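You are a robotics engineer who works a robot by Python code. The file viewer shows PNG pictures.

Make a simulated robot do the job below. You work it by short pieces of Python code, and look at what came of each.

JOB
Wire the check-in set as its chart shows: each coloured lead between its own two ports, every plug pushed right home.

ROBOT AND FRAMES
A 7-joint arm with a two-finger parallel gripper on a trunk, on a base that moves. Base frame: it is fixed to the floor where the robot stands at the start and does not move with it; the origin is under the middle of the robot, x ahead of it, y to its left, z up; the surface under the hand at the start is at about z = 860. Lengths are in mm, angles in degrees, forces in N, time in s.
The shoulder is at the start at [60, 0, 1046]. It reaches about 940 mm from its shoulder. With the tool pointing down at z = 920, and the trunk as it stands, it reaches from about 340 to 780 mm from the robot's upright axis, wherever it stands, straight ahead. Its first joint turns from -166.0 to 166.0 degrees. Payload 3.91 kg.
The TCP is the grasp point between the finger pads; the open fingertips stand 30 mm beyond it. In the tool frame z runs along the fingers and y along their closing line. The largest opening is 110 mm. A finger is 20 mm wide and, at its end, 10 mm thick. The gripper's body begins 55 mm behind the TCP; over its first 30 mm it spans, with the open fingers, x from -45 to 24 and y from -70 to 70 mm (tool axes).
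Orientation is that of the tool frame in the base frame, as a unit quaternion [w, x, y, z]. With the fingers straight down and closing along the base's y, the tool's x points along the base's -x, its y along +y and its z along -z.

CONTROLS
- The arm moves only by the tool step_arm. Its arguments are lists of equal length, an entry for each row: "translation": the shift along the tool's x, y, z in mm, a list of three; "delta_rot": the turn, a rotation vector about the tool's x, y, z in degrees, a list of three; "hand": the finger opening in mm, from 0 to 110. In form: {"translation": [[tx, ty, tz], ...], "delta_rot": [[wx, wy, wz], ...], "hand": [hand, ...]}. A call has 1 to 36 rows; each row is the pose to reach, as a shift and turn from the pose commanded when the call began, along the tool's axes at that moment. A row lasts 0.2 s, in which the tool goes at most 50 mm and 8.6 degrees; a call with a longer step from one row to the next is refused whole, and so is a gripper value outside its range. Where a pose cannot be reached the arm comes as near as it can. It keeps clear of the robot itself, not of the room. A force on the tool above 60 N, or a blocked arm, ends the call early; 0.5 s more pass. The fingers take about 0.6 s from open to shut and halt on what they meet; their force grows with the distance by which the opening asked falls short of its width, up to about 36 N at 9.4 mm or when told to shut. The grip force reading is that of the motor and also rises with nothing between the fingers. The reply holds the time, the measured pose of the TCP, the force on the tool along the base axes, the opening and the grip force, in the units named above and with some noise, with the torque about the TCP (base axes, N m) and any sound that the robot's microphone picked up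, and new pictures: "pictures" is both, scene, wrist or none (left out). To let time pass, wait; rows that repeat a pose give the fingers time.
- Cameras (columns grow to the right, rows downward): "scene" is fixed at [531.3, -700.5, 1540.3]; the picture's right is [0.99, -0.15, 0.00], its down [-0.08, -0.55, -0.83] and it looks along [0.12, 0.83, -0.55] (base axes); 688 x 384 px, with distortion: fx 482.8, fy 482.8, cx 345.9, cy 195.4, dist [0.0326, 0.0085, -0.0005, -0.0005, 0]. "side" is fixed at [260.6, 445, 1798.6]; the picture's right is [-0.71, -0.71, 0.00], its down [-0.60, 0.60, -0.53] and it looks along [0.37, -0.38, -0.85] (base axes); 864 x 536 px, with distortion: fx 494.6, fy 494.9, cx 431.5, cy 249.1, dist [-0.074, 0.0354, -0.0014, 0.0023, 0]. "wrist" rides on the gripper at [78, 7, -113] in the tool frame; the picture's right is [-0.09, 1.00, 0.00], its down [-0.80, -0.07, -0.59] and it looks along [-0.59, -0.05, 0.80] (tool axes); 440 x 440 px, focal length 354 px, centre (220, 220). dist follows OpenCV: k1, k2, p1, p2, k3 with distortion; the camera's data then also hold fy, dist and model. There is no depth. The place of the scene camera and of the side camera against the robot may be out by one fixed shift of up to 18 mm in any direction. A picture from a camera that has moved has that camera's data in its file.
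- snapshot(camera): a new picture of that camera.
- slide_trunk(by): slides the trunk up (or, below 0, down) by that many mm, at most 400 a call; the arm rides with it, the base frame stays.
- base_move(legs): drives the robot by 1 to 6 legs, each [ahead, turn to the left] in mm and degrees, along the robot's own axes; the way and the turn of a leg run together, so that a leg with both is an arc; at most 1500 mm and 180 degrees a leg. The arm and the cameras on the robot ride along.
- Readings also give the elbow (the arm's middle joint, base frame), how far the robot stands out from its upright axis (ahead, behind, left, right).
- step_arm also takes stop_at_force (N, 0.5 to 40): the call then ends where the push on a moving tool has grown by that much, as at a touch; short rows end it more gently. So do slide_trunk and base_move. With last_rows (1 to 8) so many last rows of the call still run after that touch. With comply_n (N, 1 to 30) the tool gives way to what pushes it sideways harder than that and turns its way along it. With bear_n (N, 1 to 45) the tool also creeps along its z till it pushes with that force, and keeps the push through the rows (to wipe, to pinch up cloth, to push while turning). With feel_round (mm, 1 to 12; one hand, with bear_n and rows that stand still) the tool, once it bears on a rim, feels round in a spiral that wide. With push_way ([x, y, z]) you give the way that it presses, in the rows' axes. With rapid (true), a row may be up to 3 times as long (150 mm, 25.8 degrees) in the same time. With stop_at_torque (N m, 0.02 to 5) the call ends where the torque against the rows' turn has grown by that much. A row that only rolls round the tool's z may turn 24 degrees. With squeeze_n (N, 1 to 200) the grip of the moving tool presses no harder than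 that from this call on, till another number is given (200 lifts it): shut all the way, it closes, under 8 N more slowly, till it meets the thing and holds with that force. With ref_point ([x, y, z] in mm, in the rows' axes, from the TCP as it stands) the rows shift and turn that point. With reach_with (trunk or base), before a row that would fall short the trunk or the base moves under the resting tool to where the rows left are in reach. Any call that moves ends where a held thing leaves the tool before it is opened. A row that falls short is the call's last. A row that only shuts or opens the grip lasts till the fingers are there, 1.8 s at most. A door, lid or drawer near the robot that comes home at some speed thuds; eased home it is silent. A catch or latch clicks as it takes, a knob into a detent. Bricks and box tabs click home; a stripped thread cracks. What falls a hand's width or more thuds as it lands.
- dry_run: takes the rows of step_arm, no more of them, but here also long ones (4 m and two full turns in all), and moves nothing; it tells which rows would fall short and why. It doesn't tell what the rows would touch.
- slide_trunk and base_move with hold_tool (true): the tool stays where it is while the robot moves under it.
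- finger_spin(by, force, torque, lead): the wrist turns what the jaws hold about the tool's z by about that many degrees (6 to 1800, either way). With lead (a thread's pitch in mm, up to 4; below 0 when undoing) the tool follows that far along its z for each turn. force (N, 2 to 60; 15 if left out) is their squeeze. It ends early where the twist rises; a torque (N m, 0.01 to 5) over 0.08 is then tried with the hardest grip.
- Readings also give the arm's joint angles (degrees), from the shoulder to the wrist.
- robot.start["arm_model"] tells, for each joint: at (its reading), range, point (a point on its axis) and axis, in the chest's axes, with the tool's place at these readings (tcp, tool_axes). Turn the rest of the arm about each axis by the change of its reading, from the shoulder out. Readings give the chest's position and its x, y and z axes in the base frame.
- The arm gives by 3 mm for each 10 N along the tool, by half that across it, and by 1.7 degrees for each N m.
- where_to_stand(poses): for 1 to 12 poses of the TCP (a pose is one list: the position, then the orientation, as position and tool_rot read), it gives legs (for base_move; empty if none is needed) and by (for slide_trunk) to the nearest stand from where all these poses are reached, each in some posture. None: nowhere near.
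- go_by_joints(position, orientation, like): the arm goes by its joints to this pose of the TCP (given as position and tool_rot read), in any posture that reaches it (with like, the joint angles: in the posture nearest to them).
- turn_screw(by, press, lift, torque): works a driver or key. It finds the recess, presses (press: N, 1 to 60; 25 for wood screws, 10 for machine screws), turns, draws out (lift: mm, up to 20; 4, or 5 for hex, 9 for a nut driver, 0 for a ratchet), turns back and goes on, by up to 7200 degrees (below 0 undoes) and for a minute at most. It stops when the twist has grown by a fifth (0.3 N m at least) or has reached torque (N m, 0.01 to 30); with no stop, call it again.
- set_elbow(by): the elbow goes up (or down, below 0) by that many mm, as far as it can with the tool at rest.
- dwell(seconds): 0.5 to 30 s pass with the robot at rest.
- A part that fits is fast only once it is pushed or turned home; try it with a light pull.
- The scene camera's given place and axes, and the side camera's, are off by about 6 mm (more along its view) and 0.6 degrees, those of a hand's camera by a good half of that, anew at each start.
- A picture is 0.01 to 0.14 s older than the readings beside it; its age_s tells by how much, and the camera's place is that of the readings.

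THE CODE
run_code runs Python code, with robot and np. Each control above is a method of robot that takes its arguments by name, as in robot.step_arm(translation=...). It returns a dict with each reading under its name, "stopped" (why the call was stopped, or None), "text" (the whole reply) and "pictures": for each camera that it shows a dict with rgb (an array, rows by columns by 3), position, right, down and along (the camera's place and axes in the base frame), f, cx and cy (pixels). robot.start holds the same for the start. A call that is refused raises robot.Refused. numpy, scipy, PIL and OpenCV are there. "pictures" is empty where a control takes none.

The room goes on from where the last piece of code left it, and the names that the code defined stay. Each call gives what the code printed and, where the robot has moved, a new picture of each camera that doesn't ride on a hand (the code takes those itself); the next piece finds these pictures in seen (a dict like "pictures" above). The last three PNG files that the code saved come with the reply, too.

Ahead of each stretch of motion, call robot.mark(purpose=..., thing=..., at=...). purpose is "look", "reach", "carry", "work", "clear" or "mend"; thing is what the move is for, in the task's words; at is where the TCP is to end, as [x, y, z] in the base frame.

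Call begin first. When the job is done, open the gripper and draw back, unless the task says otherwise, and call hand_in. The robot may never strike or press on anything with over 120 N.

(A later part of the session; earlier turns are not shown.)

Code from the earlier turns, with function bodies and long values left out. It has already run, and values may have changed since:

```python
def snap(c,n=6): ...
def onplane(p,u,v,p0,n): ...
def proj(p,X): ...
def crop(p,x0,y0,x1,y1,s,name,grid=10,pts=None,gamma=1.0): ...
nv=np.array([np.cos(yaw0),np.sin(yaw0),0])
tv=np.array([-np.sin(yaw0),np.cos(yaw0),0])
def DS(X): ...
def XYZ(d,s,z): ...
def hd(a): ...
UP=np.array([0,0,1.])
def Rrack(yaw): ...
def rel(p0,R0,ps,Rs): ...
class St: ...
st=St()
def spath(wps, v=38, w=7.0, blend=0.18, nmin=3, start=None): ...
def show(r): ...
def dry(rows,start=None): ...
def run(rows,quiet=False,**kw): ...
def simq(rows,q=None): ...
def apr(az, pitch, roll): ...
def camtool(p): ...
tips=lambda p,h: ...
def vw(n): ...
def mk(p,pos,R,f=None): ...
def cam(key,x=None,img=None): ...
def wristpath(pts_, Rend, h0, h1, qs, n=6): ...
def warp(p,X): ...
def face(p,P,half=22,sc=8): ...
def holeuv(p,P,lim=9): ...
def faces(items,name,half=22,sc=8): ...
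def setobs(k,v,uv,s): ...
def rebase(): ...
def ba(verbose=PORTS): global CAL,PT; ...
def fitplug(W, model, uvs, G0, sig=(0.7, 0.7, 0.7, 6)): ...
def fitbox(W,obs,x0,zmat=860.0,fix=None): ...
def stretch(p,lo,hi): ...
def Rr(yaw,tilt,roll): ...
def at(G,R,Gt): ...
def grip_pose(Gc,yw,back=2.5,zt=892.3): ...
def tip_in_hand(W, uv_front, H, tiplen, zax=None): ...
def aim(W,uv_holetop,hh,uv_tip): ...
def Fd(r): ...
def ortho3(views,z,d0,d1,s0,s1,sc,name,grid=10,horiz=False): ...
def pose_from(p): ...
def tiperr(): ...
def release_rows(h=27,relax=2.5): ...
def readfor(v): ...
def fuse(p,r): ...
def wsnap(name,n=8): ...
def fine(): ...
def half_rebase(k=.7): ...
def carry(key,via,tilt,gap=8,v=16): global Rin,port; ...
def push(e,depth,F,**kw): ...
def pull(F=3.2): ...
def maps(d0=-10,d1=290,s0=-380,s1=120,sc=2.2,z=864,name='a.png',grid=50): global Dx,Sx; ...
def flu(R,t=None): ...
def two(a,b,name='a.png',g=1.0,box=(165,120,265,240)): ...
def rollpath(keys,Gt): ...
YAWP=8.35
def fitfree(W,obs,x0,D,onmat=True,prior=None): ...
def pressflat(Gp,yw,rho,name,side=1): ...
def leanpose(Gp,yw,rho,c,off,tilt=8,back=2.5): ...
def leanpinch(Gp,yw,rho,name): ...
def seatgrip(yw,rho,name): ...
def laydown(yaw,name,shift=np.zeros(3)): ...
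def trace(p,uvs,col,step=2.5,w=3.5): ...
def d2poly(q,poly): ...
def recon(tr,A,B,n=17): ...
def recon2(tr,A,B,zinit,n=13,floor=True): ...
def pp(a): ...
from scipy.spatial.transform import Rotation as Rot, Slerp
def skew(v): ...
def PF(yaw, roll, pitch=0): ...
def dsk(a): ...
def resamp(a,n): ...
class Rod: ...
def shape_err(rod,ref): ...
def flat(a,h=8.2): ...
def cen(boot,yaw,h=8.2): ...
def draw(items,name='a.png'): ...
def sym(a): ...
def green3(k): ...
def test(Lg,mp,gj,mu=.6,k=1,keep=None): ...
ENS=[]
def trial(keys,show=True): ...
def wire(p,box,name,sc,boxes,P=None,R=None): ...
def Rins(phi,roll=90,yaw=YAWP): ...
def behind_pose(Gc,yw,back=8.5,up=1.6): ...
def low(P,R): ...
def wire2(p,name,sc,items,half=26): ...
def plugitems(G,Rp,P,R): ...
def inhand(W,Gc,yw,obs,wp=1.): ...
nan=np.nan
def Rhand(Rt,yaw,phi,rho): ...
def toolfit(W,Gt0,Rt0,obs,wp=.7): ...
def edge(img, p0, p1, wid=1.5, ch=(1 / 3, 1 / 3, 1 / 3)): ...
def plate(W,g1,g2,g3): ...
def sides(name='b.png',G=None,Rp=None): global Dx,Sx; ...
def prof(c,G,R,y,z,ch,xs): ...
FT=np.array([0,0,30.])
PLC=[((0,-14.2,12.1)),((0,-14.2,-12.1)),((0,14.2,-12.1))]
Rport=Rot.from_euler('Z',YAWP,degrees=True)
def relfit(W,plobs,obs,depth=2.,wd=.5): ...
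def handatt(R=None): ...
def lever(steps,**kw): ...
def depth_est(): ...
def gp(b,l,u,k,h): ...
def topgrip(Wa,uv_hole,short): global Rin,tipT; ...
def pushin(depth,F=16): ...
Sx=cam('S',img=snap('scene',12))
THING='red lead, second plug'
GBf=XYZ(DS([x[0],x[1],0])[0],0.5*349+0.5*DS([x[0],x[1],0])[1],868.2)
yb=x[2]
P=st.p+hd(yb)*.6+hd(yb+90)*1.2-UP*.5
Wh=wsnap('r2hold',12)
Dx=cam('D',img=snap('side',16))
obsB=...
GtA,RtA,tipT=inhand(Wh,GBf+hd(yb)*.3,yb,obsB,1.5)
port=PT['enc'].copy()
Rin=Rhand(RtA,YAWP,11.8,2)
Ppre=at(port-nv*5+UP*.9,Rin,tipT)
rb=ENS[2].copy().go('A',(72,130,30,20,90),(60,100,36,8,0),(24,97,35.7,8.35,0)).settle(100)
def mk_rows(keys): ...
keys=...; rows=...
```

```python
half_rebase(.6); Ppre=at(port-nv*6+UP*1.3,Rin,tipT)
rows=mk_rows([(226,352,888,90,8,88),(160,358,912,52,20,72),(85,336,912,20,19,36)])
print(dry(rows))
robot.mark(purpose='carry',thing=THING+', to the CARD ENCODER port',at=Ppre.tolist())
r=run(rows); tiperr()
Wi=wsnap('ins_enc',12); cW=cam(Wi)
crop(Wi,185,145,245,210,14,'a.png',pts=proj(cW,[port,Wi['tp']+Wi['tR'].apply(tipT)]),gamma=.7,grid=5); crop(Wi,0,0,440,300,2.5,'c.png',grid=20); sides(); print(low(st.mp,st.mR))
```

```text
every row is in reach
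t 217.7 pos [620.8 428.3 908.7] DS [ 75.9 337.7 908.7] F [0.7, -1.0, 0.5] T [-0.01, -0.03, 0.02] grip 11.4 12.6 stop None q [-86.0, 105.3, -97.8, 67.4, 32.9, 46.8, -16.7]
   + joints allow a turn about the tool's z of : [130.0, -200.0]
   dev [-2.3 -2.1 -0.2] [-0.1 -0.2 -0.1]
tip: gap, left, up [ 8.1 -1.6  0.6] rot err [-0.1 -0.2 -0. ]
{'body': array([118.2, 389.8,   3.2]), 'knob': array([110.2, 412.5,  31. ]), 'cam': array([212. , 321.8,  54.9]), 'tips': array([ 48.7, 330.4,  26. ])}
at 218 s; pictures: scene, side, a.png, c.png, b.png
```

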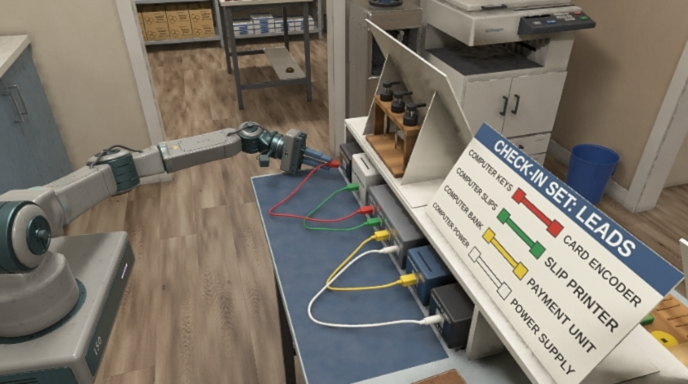

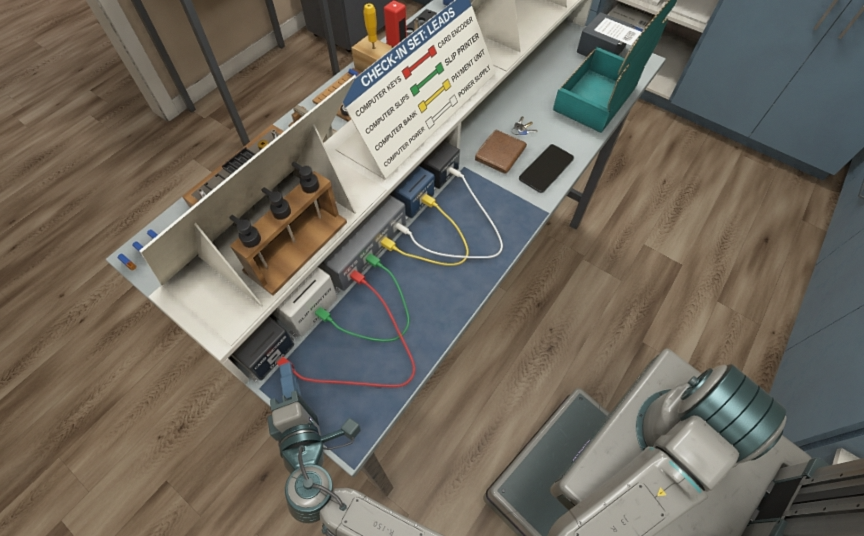

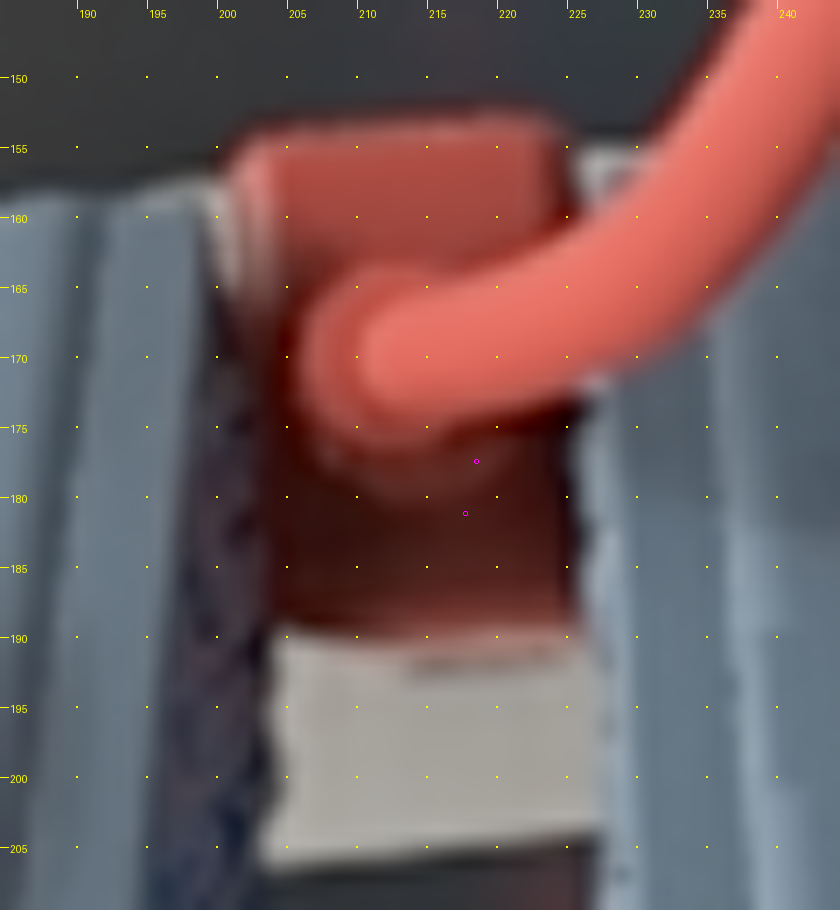

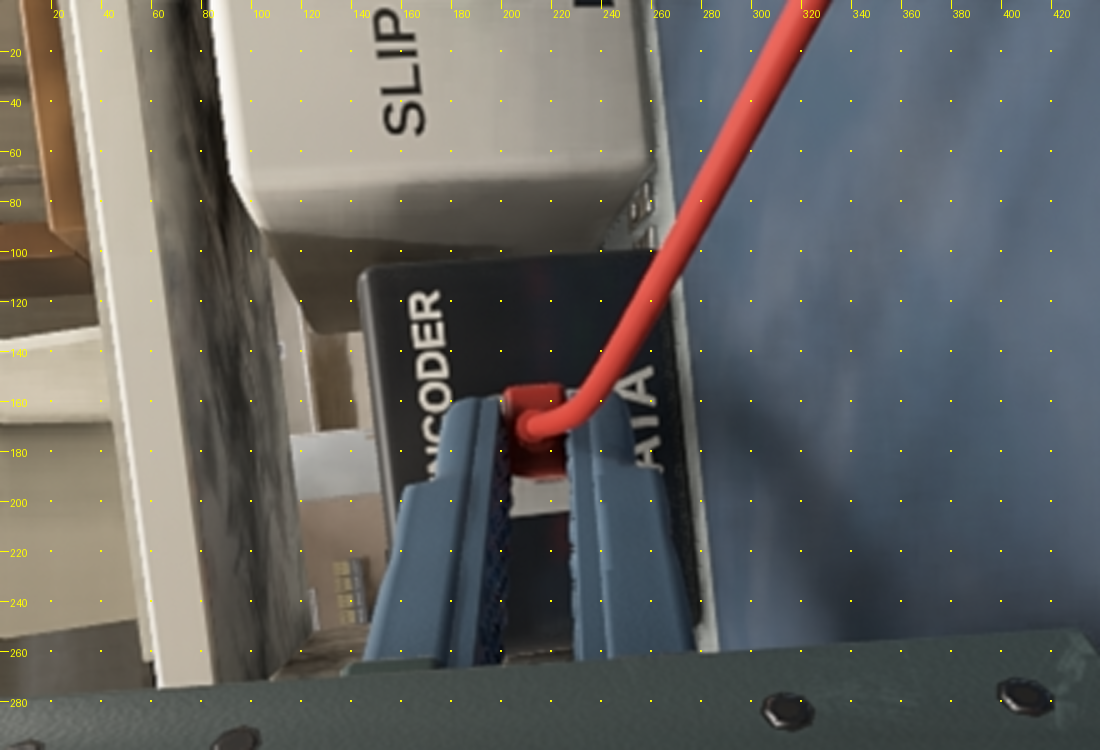

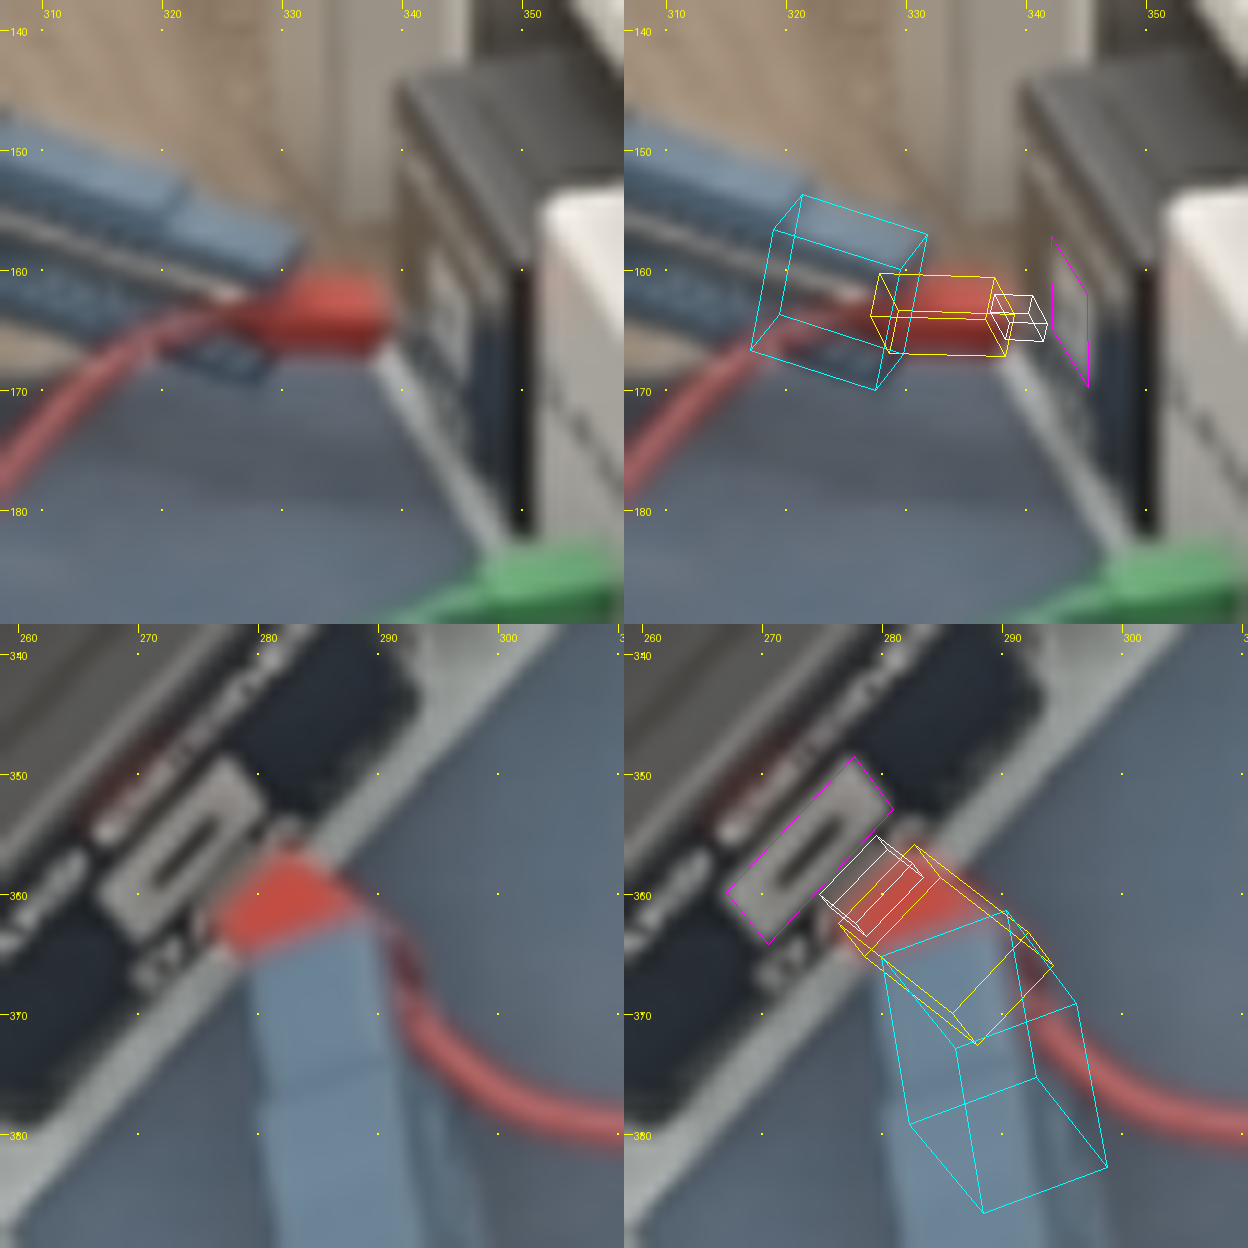

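```python
GtA,_,tipT=toolfit(Wi,GtA,RtA,[((-13.2,0,-8.25),(213,153.0)),((13.2,0,8.25),(217.2,191.1)),((-23.5,0,0),(212.2,170.1))],.7); tipT[1]=-.55
l=DS(onplane(cW,*edge(Wi,(215,201),(215,209),4),port,nv))-DS(port); hl=DS(onplane(cW,218.3,192.3,port,nv))-DS(port); rr=DS(onplane(cW,228,154.7,port,nv))-DS(port); print(l,hl,rr)
T=DS(Wi['tp']+Wi['tR'].apply(tipT))-DS(port); e=np.array([T[0],T[1]-(l[1]-14.17),T[2]-hl[2]]); print(e)
P=st.p-tv*e[1]+UP*(-e[2]+.1)
robot.mark(purpose='work',thing=THING+': start the tip in the CARD ENCODER port',at=(P+nv*(e[0]+2)).tolist())
r=run([(P+nv*x,st.R,0) for x in (1.3,3.6,5.6)],stop_at_force=3)
Wi=wsnap('ins_enc2',12); crop(Wi,185,145,245,210,14,'a.png',gamma=.7,grid=5)
pc=proj(cam(Wi),[port+Rport.apply(m) for m in PLC[:2]+[(0,14.2,0)]]); print(pc)
e=plate(Wi,pc[0],pc[1],(215,pc[2][1]))
```

```text
x [-0.43, -0.5, -0.42, -0.12] res [-0.6  0.9  0.6 -0.4  0.1 -0.5 -0.4 -0.1] tip rel port [7.96, -2.1, 1.14]
[ 0.  13.9  3.2] [0.  6.6 0.4] [ -0.  -15.   -7.8]
[ 8.  -1.9  0.5]
t 218.6 pos [627.2 432.8 908.8] DS [ 69.  341.3 908.8] F [-0.9, -1.0, -0.6] T [-0.04, 0.02, 0.01] grip 11.4 12.0 stop None q [-84.8, 105.0, -98.1, 65.6, 32.5, 47.4, -16.2]
   + joints allow a turn about the tool's z of : [130.0, -200.0]
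   dev [-1.2 -0.2  0.3] [-0.1 -0.2 -0.1]
[[196.4 152.2]
 [238.  148.6]
 [222.7 199.8]]
top,bot,right,left [12.38, -10.75, -13.46, 15.06] uv [196.1 153.7] [235.8 149.3] [200.4 153.1] [215.  202.1]
tip gap,left,up [1.08, 0.03, 1.29]
at 219 s; pictures: scene, side, a.png
```

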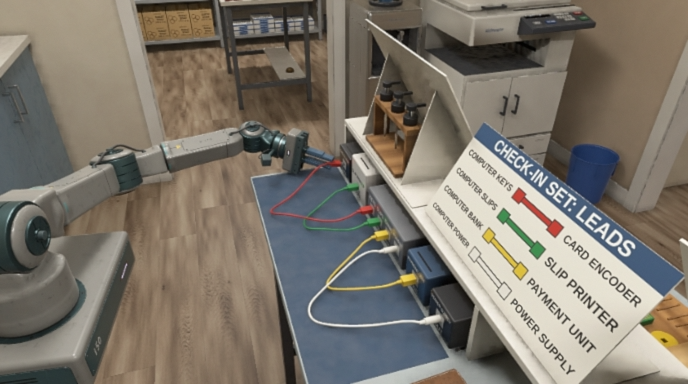

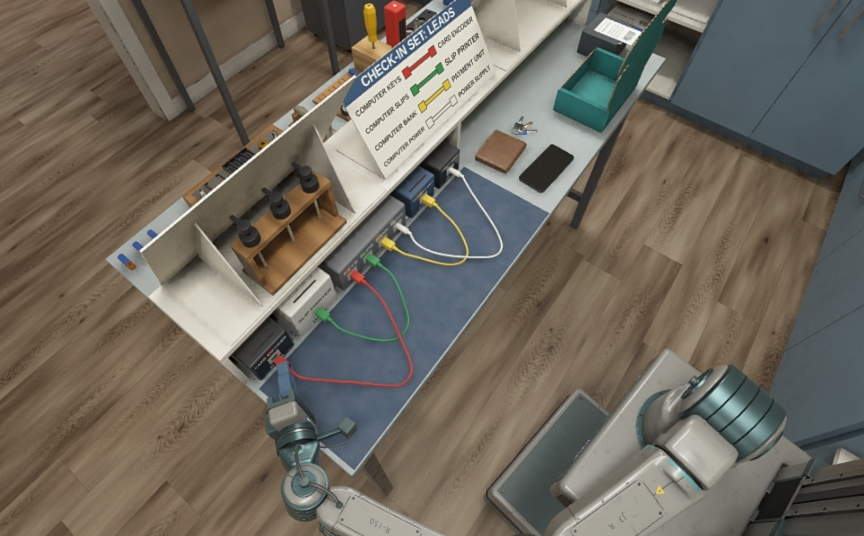

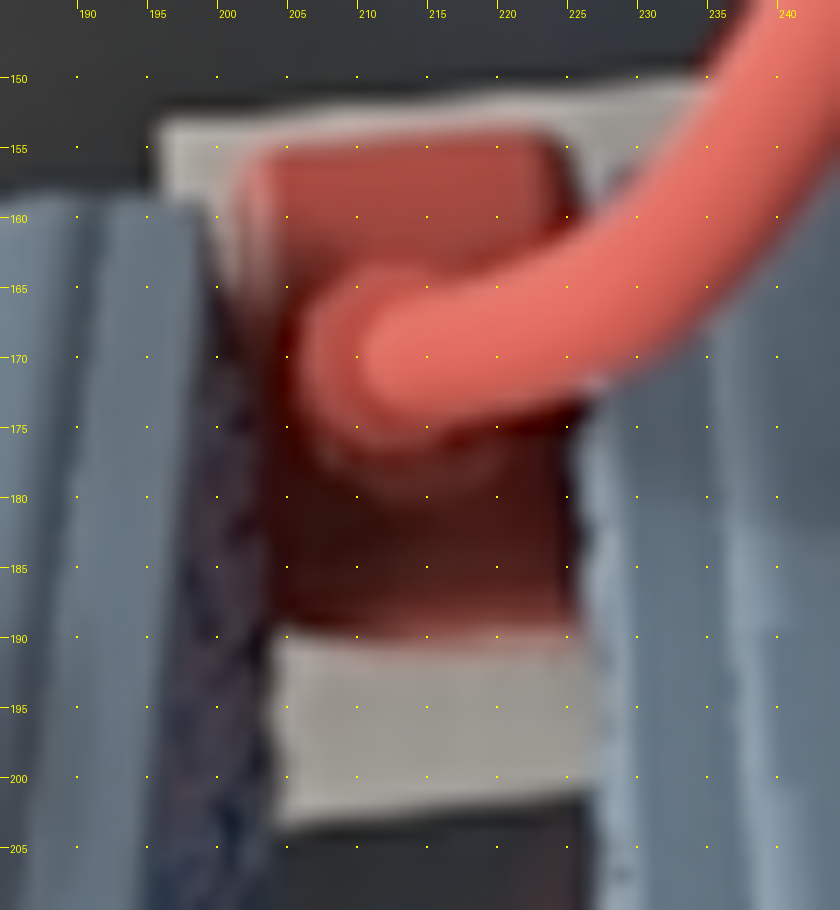

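```python
P=st.p-UP*1.15
r=run([(P+nv*x-UP*max(0,x-1.5)*.1,st.R,0) for x in (.1,.6,1.5,2.5,3.5,4.5,5.0,5.0)],stop_at_force=3); print(Fd(r))
Wi=wsnap('start_enc',12); crop(Wi,185,145,245,210,14,'a.png',gamma=.7,grid=5)
pc=proj(cam(Wi),[port+Rport.apply(m) for m in PLC[:2]+[(0,14.2,0)]]); e=plate(Wi,pc[0]+[0,1],pc[1],(215,pc[2][1]+2))
sides(); print(low(st.mp,st.mR),DS(st.mp+st.mR.apply(FT))-DS(port),np.degrees(np.arcsin(st.mR.apply([[1,0,0],[0,0,1]])[:,2])))
```

```text
t 220.8 pos [631.3 432.6 908.2] DS [ 64.9 340.5 908.2] F [0.6, -0.4, 0.7] T [0.0, -0.01, -0.01] grip 11.4 12.6 stop stopped in row 8: the force on the tool changed by as much as was asked; the commanded pose now lies on the row's line, as far along as the tool got q [-84.2, 105.1, -98.2, 64.7, 32.3, 47.6, -15.8]
   + joints allow a turn about the tool's z of : [140.0, -200.0]
   + stopped in row 8 : the force on the tool changed by as much as was asked; the commanded pose now lies on the row's line, as far along as the tool got
   dev [-2.1 -1.1  1.2] [-0.1 -0.2 -0. ]
[ 0.5 -0.5  0.7]
top,bot,right,left [12.35, -12.91, -13.96, 14.57] uv [194.2 154.1] [238.2 148.6] [198.3 151.7] [215.  201.4]
tip gap,left,up [-2.45, 0.47, -0.15]
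{'body': array([107.7, 392.7,   2.4]), 'knob': array([ 99.8, 415.3,  30.1]), 'cam': array([201.6, 324.6,  54. ]), 'tips': array([ 38.3, 333.3,  25.1])} [29.   2.1  6. ] [  4.7 -10.6]
at 221 s; pictures: scene, side, a.png, b.png
```

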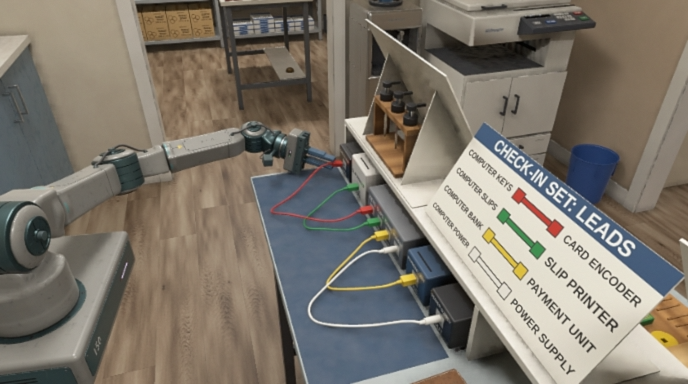

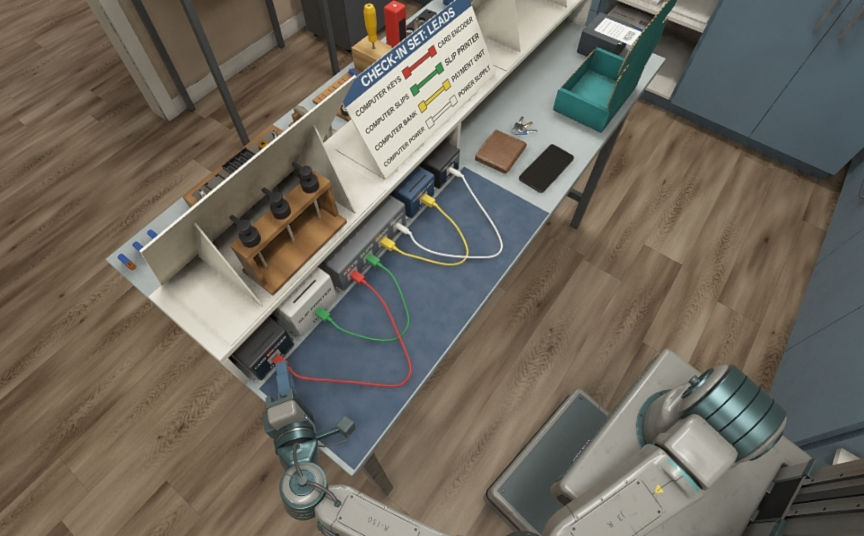

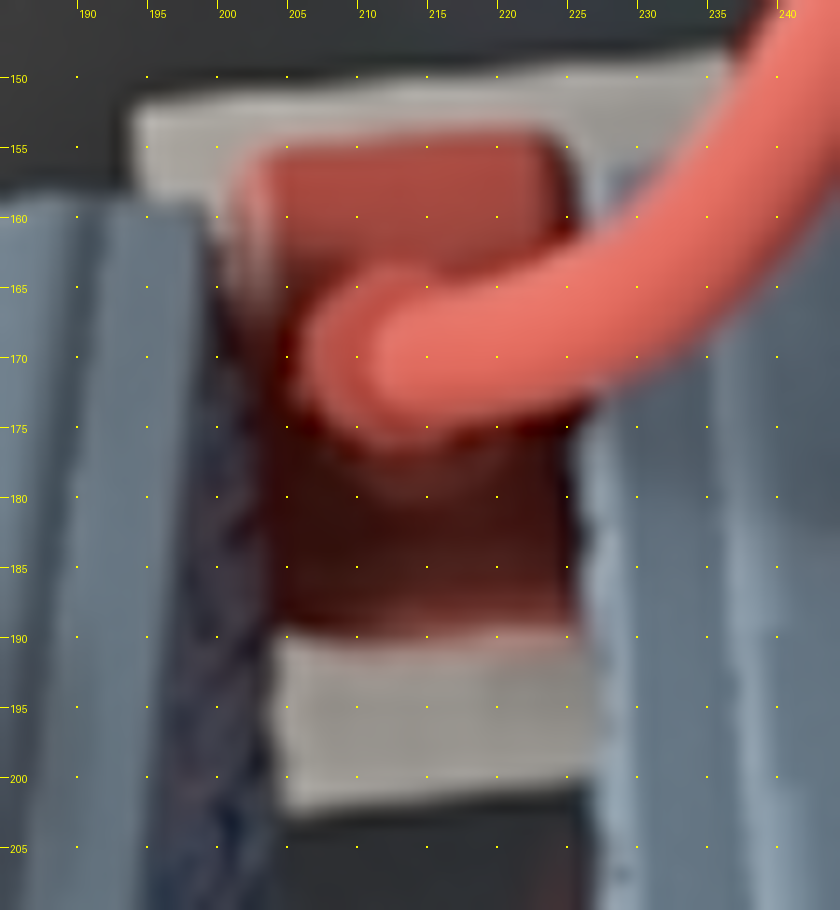

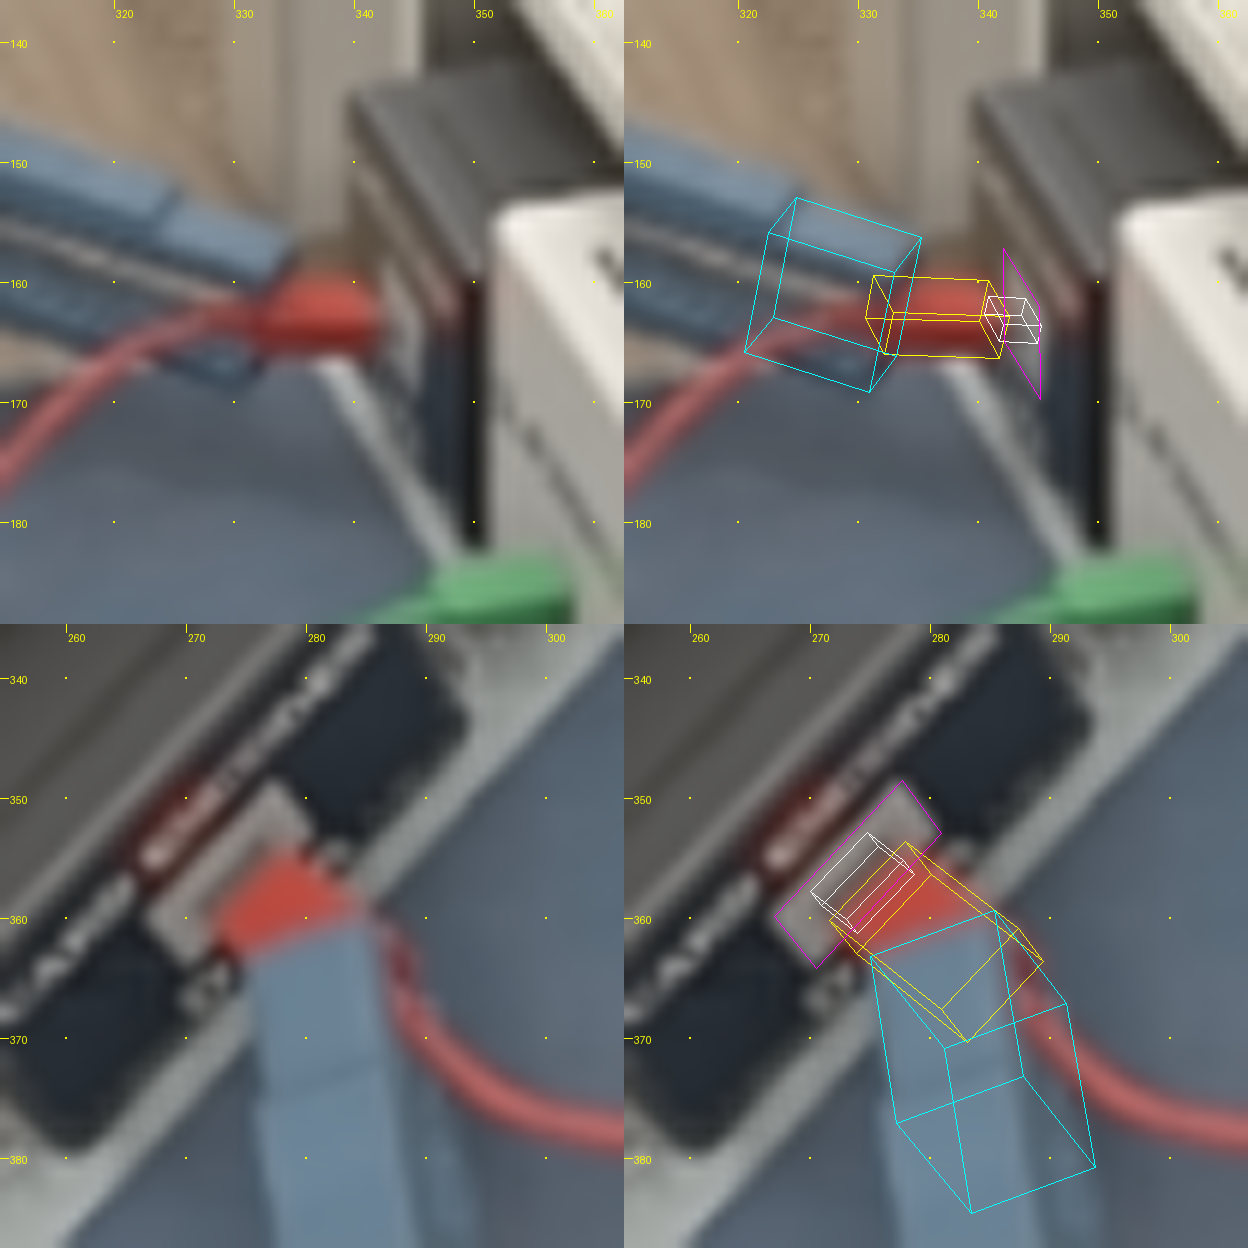

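```python
robot.mark(purpose='work',thing=THING+': level it and push it home',at=(st.mp+nv*6.5-UP*4).tolist())
r=lever([(.7+1.6*k,-1.1*k,8.8*k,1.65*k,6.1*k) for k in (.08,.2,.35,.5,.65,.8,.92,1,1,1)],stop_at_force=13)
Wi=wsnap('level_enc',8); crop(Wi,175,135,265,220,10,'a.png',gamma=.7,grid=5); sides(G=port-nv*20,Rp=Rport)
```

```text
F [-4.   0.1  4.5] T [-0.05, -0.23, -0.06] grip 13.4 11.5 heard None None
fingertip rel port [28.2  2.  -0.4] body [107.6 396.3   4.8] tool x,z slope [  0.5 -14.9] q [-84.2, 102.7, -95.7, 65.6, 34.9, 46.1, -15.3]
at 223 s; pictures: scene, side, a.png, b.png
```

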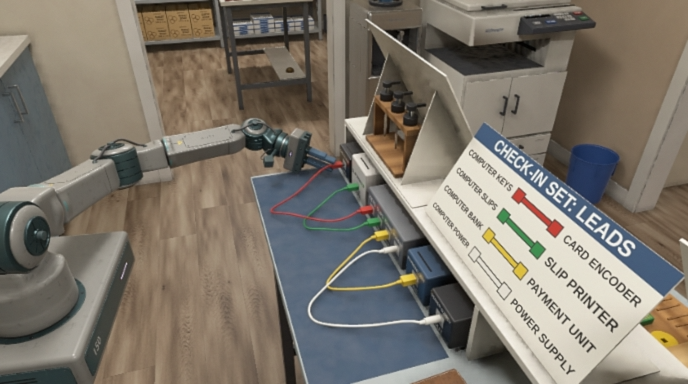

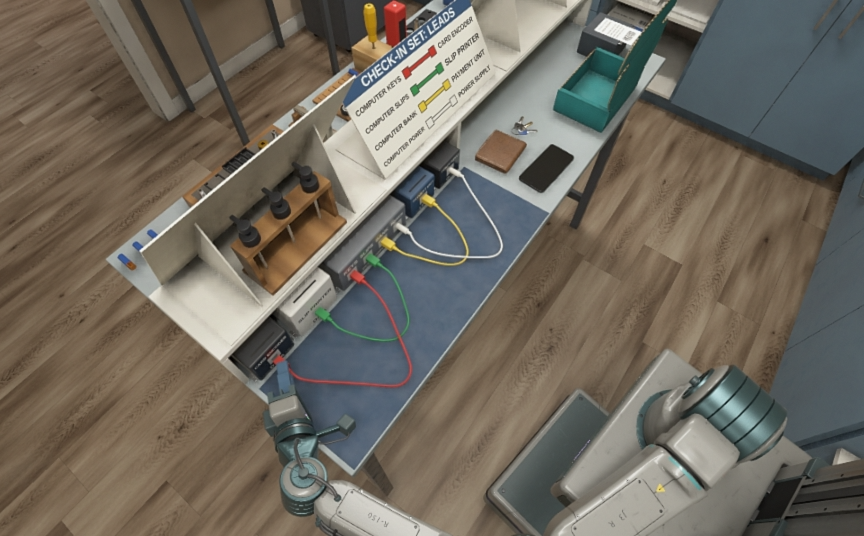

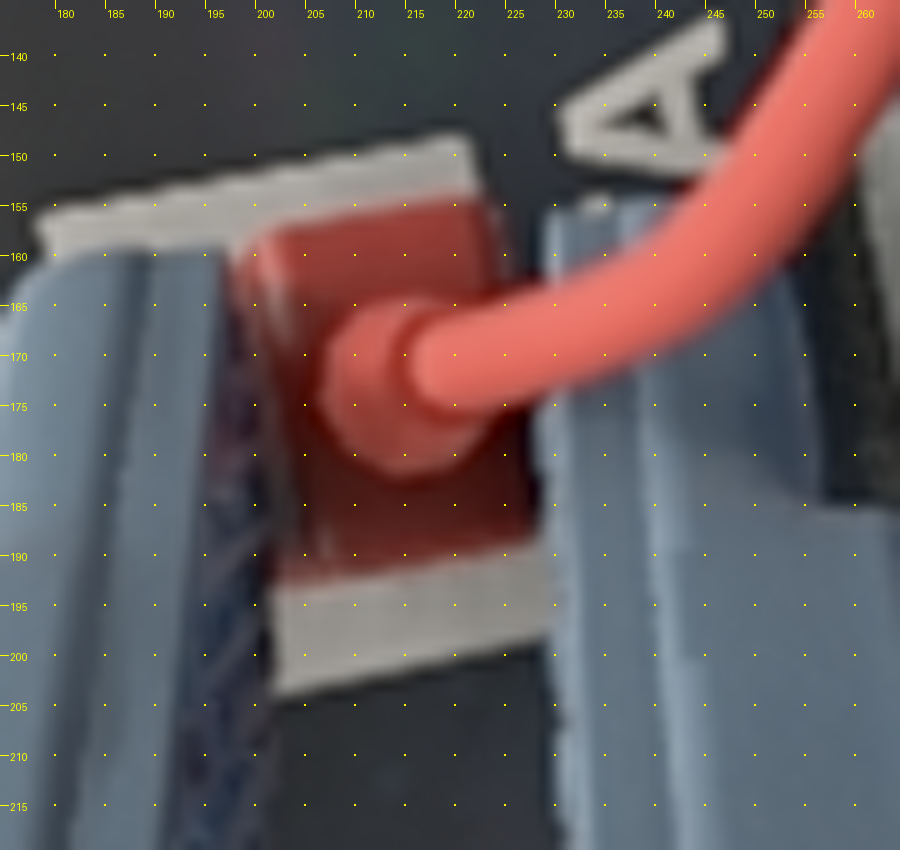

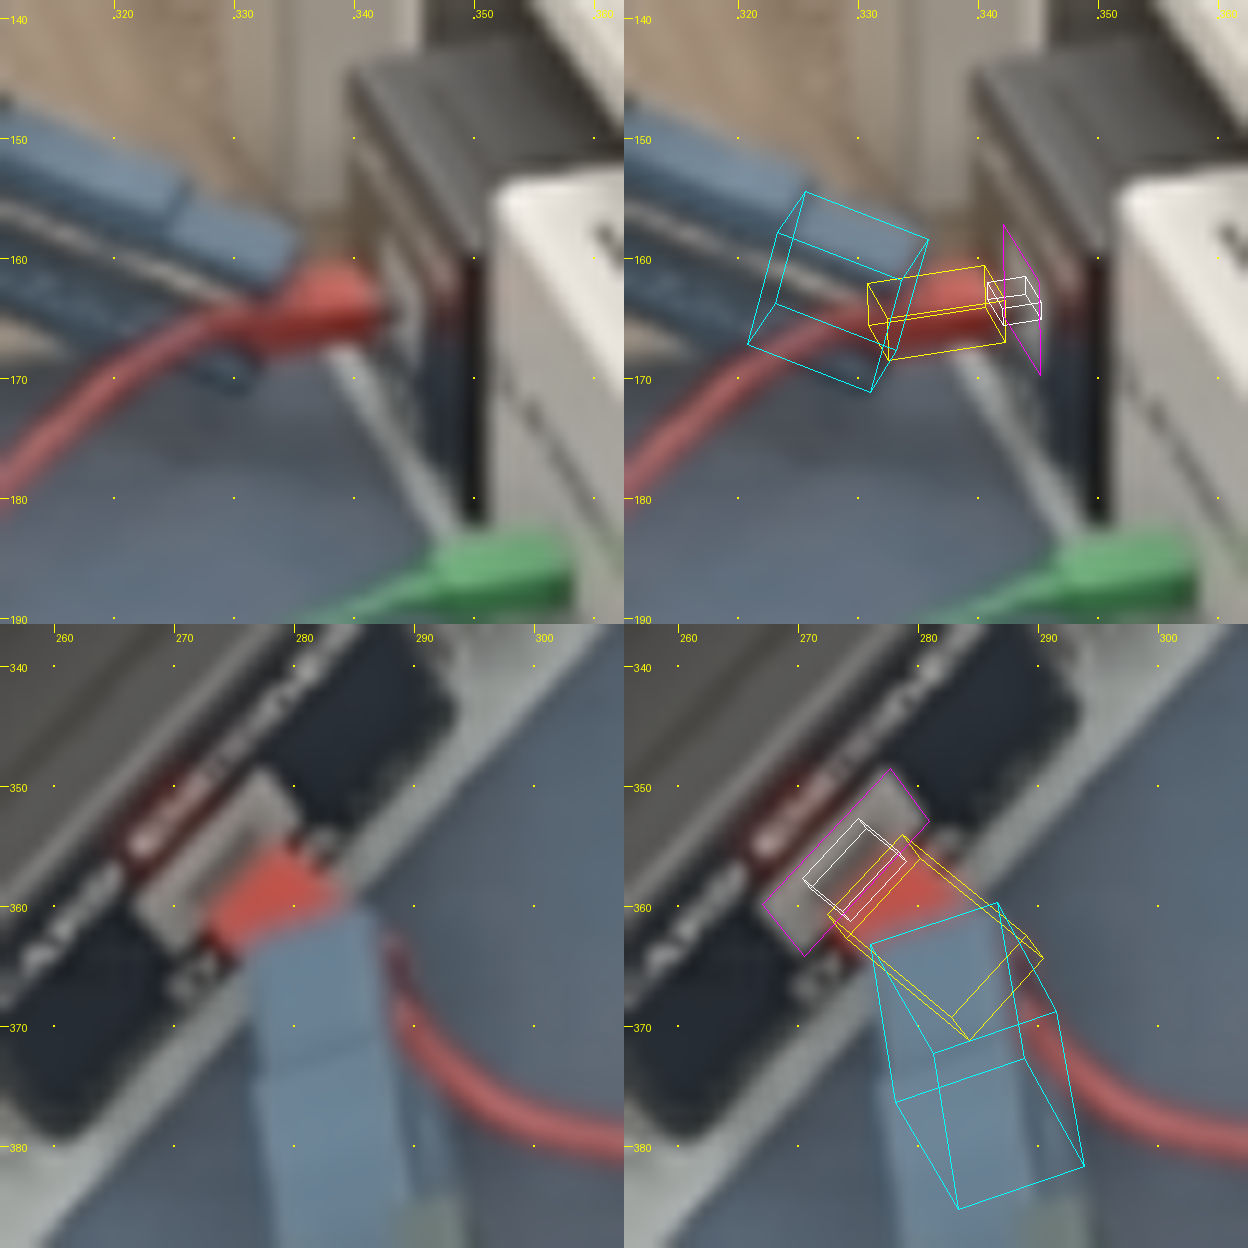

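```python
r=lever([(0,-.2,.4,0,0),(.5,-.5,1.,0,0)]+[(x,-min(1.9,.5+x*.35),min(2.2,1+x*.3),.2,0) for x in (1.8,3.2,4.6,6,7.4,8.8,10,10,10)],stop_at_force=17,squeeze_n=26)
Wi=wsnap('push_enc',8); crop(Wi,175,135,265,220,10,'a.png',gamma=.7,grid=5); sides(G=port-nv*13.7,Rp=Rport)
Gp_=PT['printer'].copy(); Gp_[2]=895.65; Gp_=Gp_-nv*13.7
def depth_enc():
    xs=np.arange(0,21,2.); print(xs)
    for c,y,z in [(Sx,-8.25,-1),(Dx,-2,5.45)]:
        print('red',prof(c,port-nv*13.7,Rport,y,z,(1,-1,0),xs).round()); print('grn',prof(c,Gp_,Rport,y,z,(-1,1,0),xs).round())
depth_enc()
```

```text
F [-9.7  2.9  7.9] T [-0.13, -0.32, -0.03] grip 12.8 23.5 heard snap None
fingertip rel port [22.5  1.8 -1.4] body [102.  395.8   3.5] tool x,z slope [  0.5 -14.8] q [-83.1, 102.7, -95.9, 64.1, 34.4, 46.2, -14.8]
[ 0.  2.  4.  6.  8. 10. 12. 14. 16. 18. 20.]
red [62. 63. 63. 61. 56. 48. 39. 32. 30. 31. 33.]
grn [44. 44. 43. 41. 38. 32. 24. 15.  7.  3.  2.]
red [ 55.  85. 102. 108. 106.  94.  70.  42.  28.  28.  30.]
grn [75. 73. 72. 71. 68. 61. 47. 28. 13.  6.  5.]
at 225 s; pictures: scene, side, a.png, b.png
```

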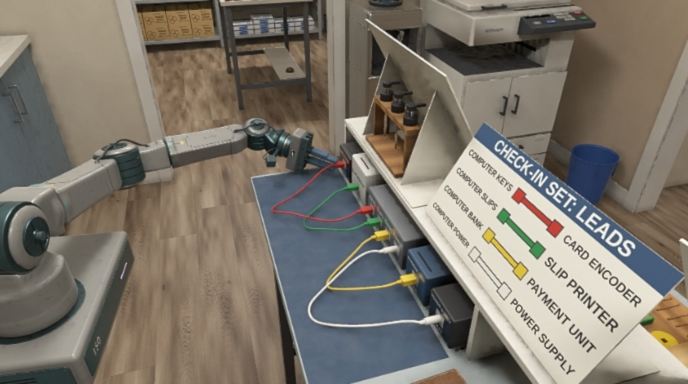

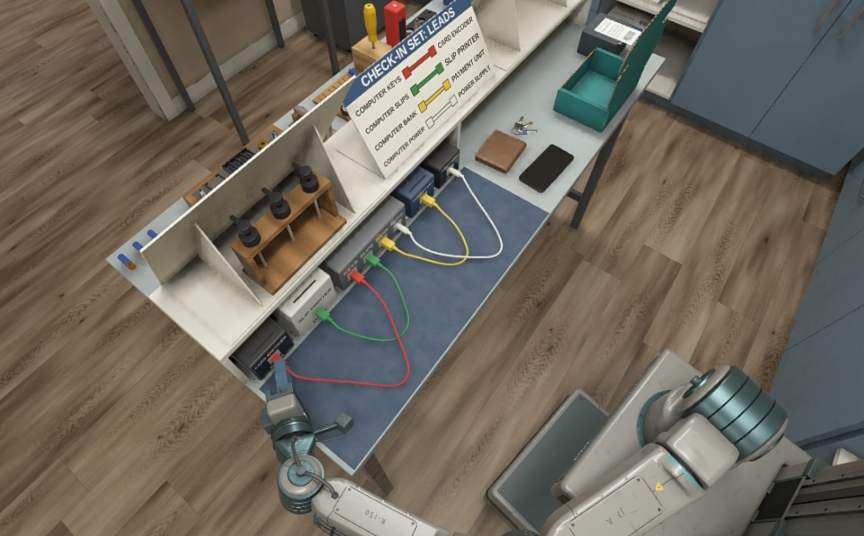

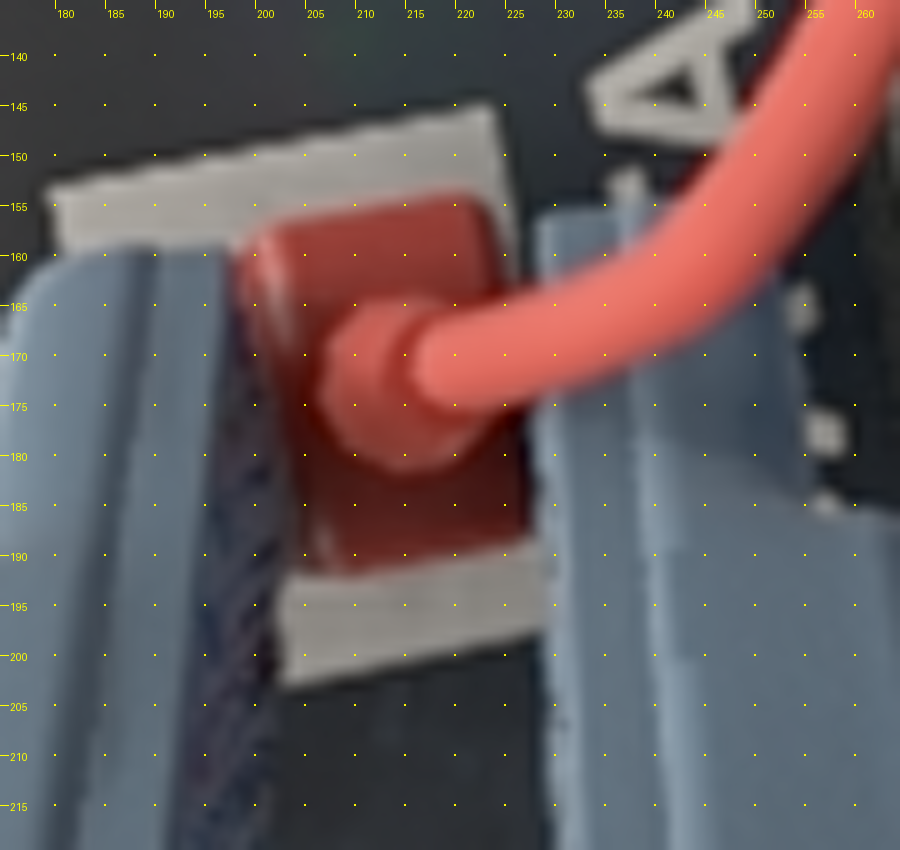

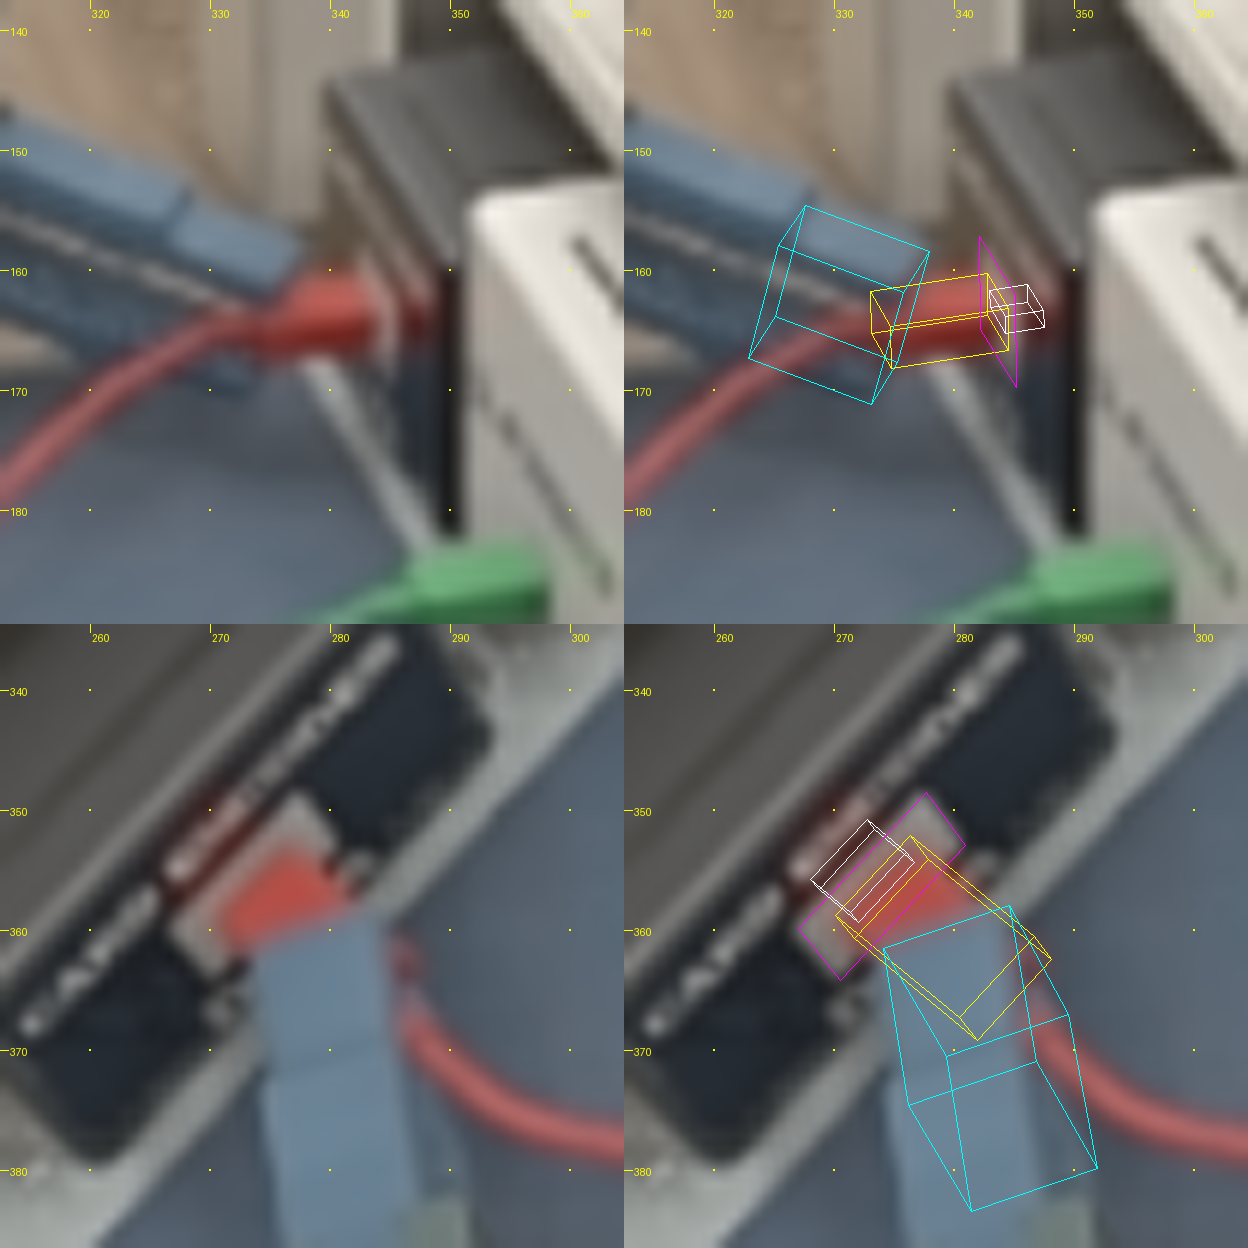

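```python
def pl_size(W): 
    a=edge(W,(200,145),(200,154),3); b=edge(W,(215,196),(215,205),4); c=edge(W,(176,156.5),(185,156.5),.7); return np.round([a[1],b[1],b[1]-a[1],c[0]],2).tolist()
print(pl_size(Wi)); Dprev=Dx
r=lever([(x,0,-.2,0,0) for x in (.8,1.6,1.6,1.6)],stop_at_force=9)
W2=wsnap('push_enc2',8); print(pl_size(W2)); sides(G=port-nv*13.7,Rp=Rport); depth_enc()
xb=(-Fd(r)[0]+2.5)*.37
robot.mark(purpose='work',thing=THING+': light pull to check',at=st.mp.tolist())
r=lever([(-xb*k,2.4*k,-2.0*k,0,0) for k in (.4,.8,1,1,1)])
W3=wsnap('pull_enc',8); print(pl_size(W3)); sides(G=port-nv*13.7,Rp=Rport); depth_enc(); two(W2,W3,g=.7,box=(170,135,260,220))
```

```text
[149.48, 200.49, 51.01, 180.14]
F [-14.2   1.7   7. ] T [-0.13, -0.24, -0.14] grip 12.8 22.6 heard None None
fingertip rel port [21.3  2.8 -0.2] body [100.7 397.1   4.8] tool x,z slope [  0.6 -14.9] q [-82.7, 102.6, -95.9, 63.5, 34.3, 46.6, -14.7]
[149.2, 200.49, 51.29, 180.38]
[ 0.  2.  4.  6.  8. 10. 12. 14. 16. 18. 20.]
red [58. 59. 59. 58. 54. 47. 38. 31. 28. 29. 31.]
grn [44. 44. 43. 42. 38. 33. 24. 15.  7.  3.  2.]
red [ 38.  72.  94. 104. 106.  98.  78.  51.  33.  29.  30.]
grn [75. 73. 72. 71. 68. 61. 47. 28. 14.  7.  5.]
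F [-0.5 -0.3  6.5] T [-0.13, -0.35, 0.01] grip 12.4 20.4 heard None None
fingertip rel port [21.7  0.5  0.7] body [100.9 394.8   5.6] tool x,z slope [  0.4 -14.8] q [-83.2, 102.5, -95.8, 64.2, 34.1, 46.3, -14.7]
[151.05, 202.24, 51.2, 182.4]
[ 0.  2.  4.  6.  8. 10. 12. 14. 16. 18. 20.]
red [55. 56. 56. 56. 52. 46. 38. 31. 27. 29. 31.]
grn [44. 44. 43. 41. 38. 32. 24. 15.  7.  3.  2.]
red [ 28.  64.  92. 104. 107. 100.  81.  54.  35.  30.  30.]
grn [75. 73. 72. 70. 68. 61. 47. 28. 13.  6.  5.]
at 227 s; pictures: scene, side, b.png, a.png
```

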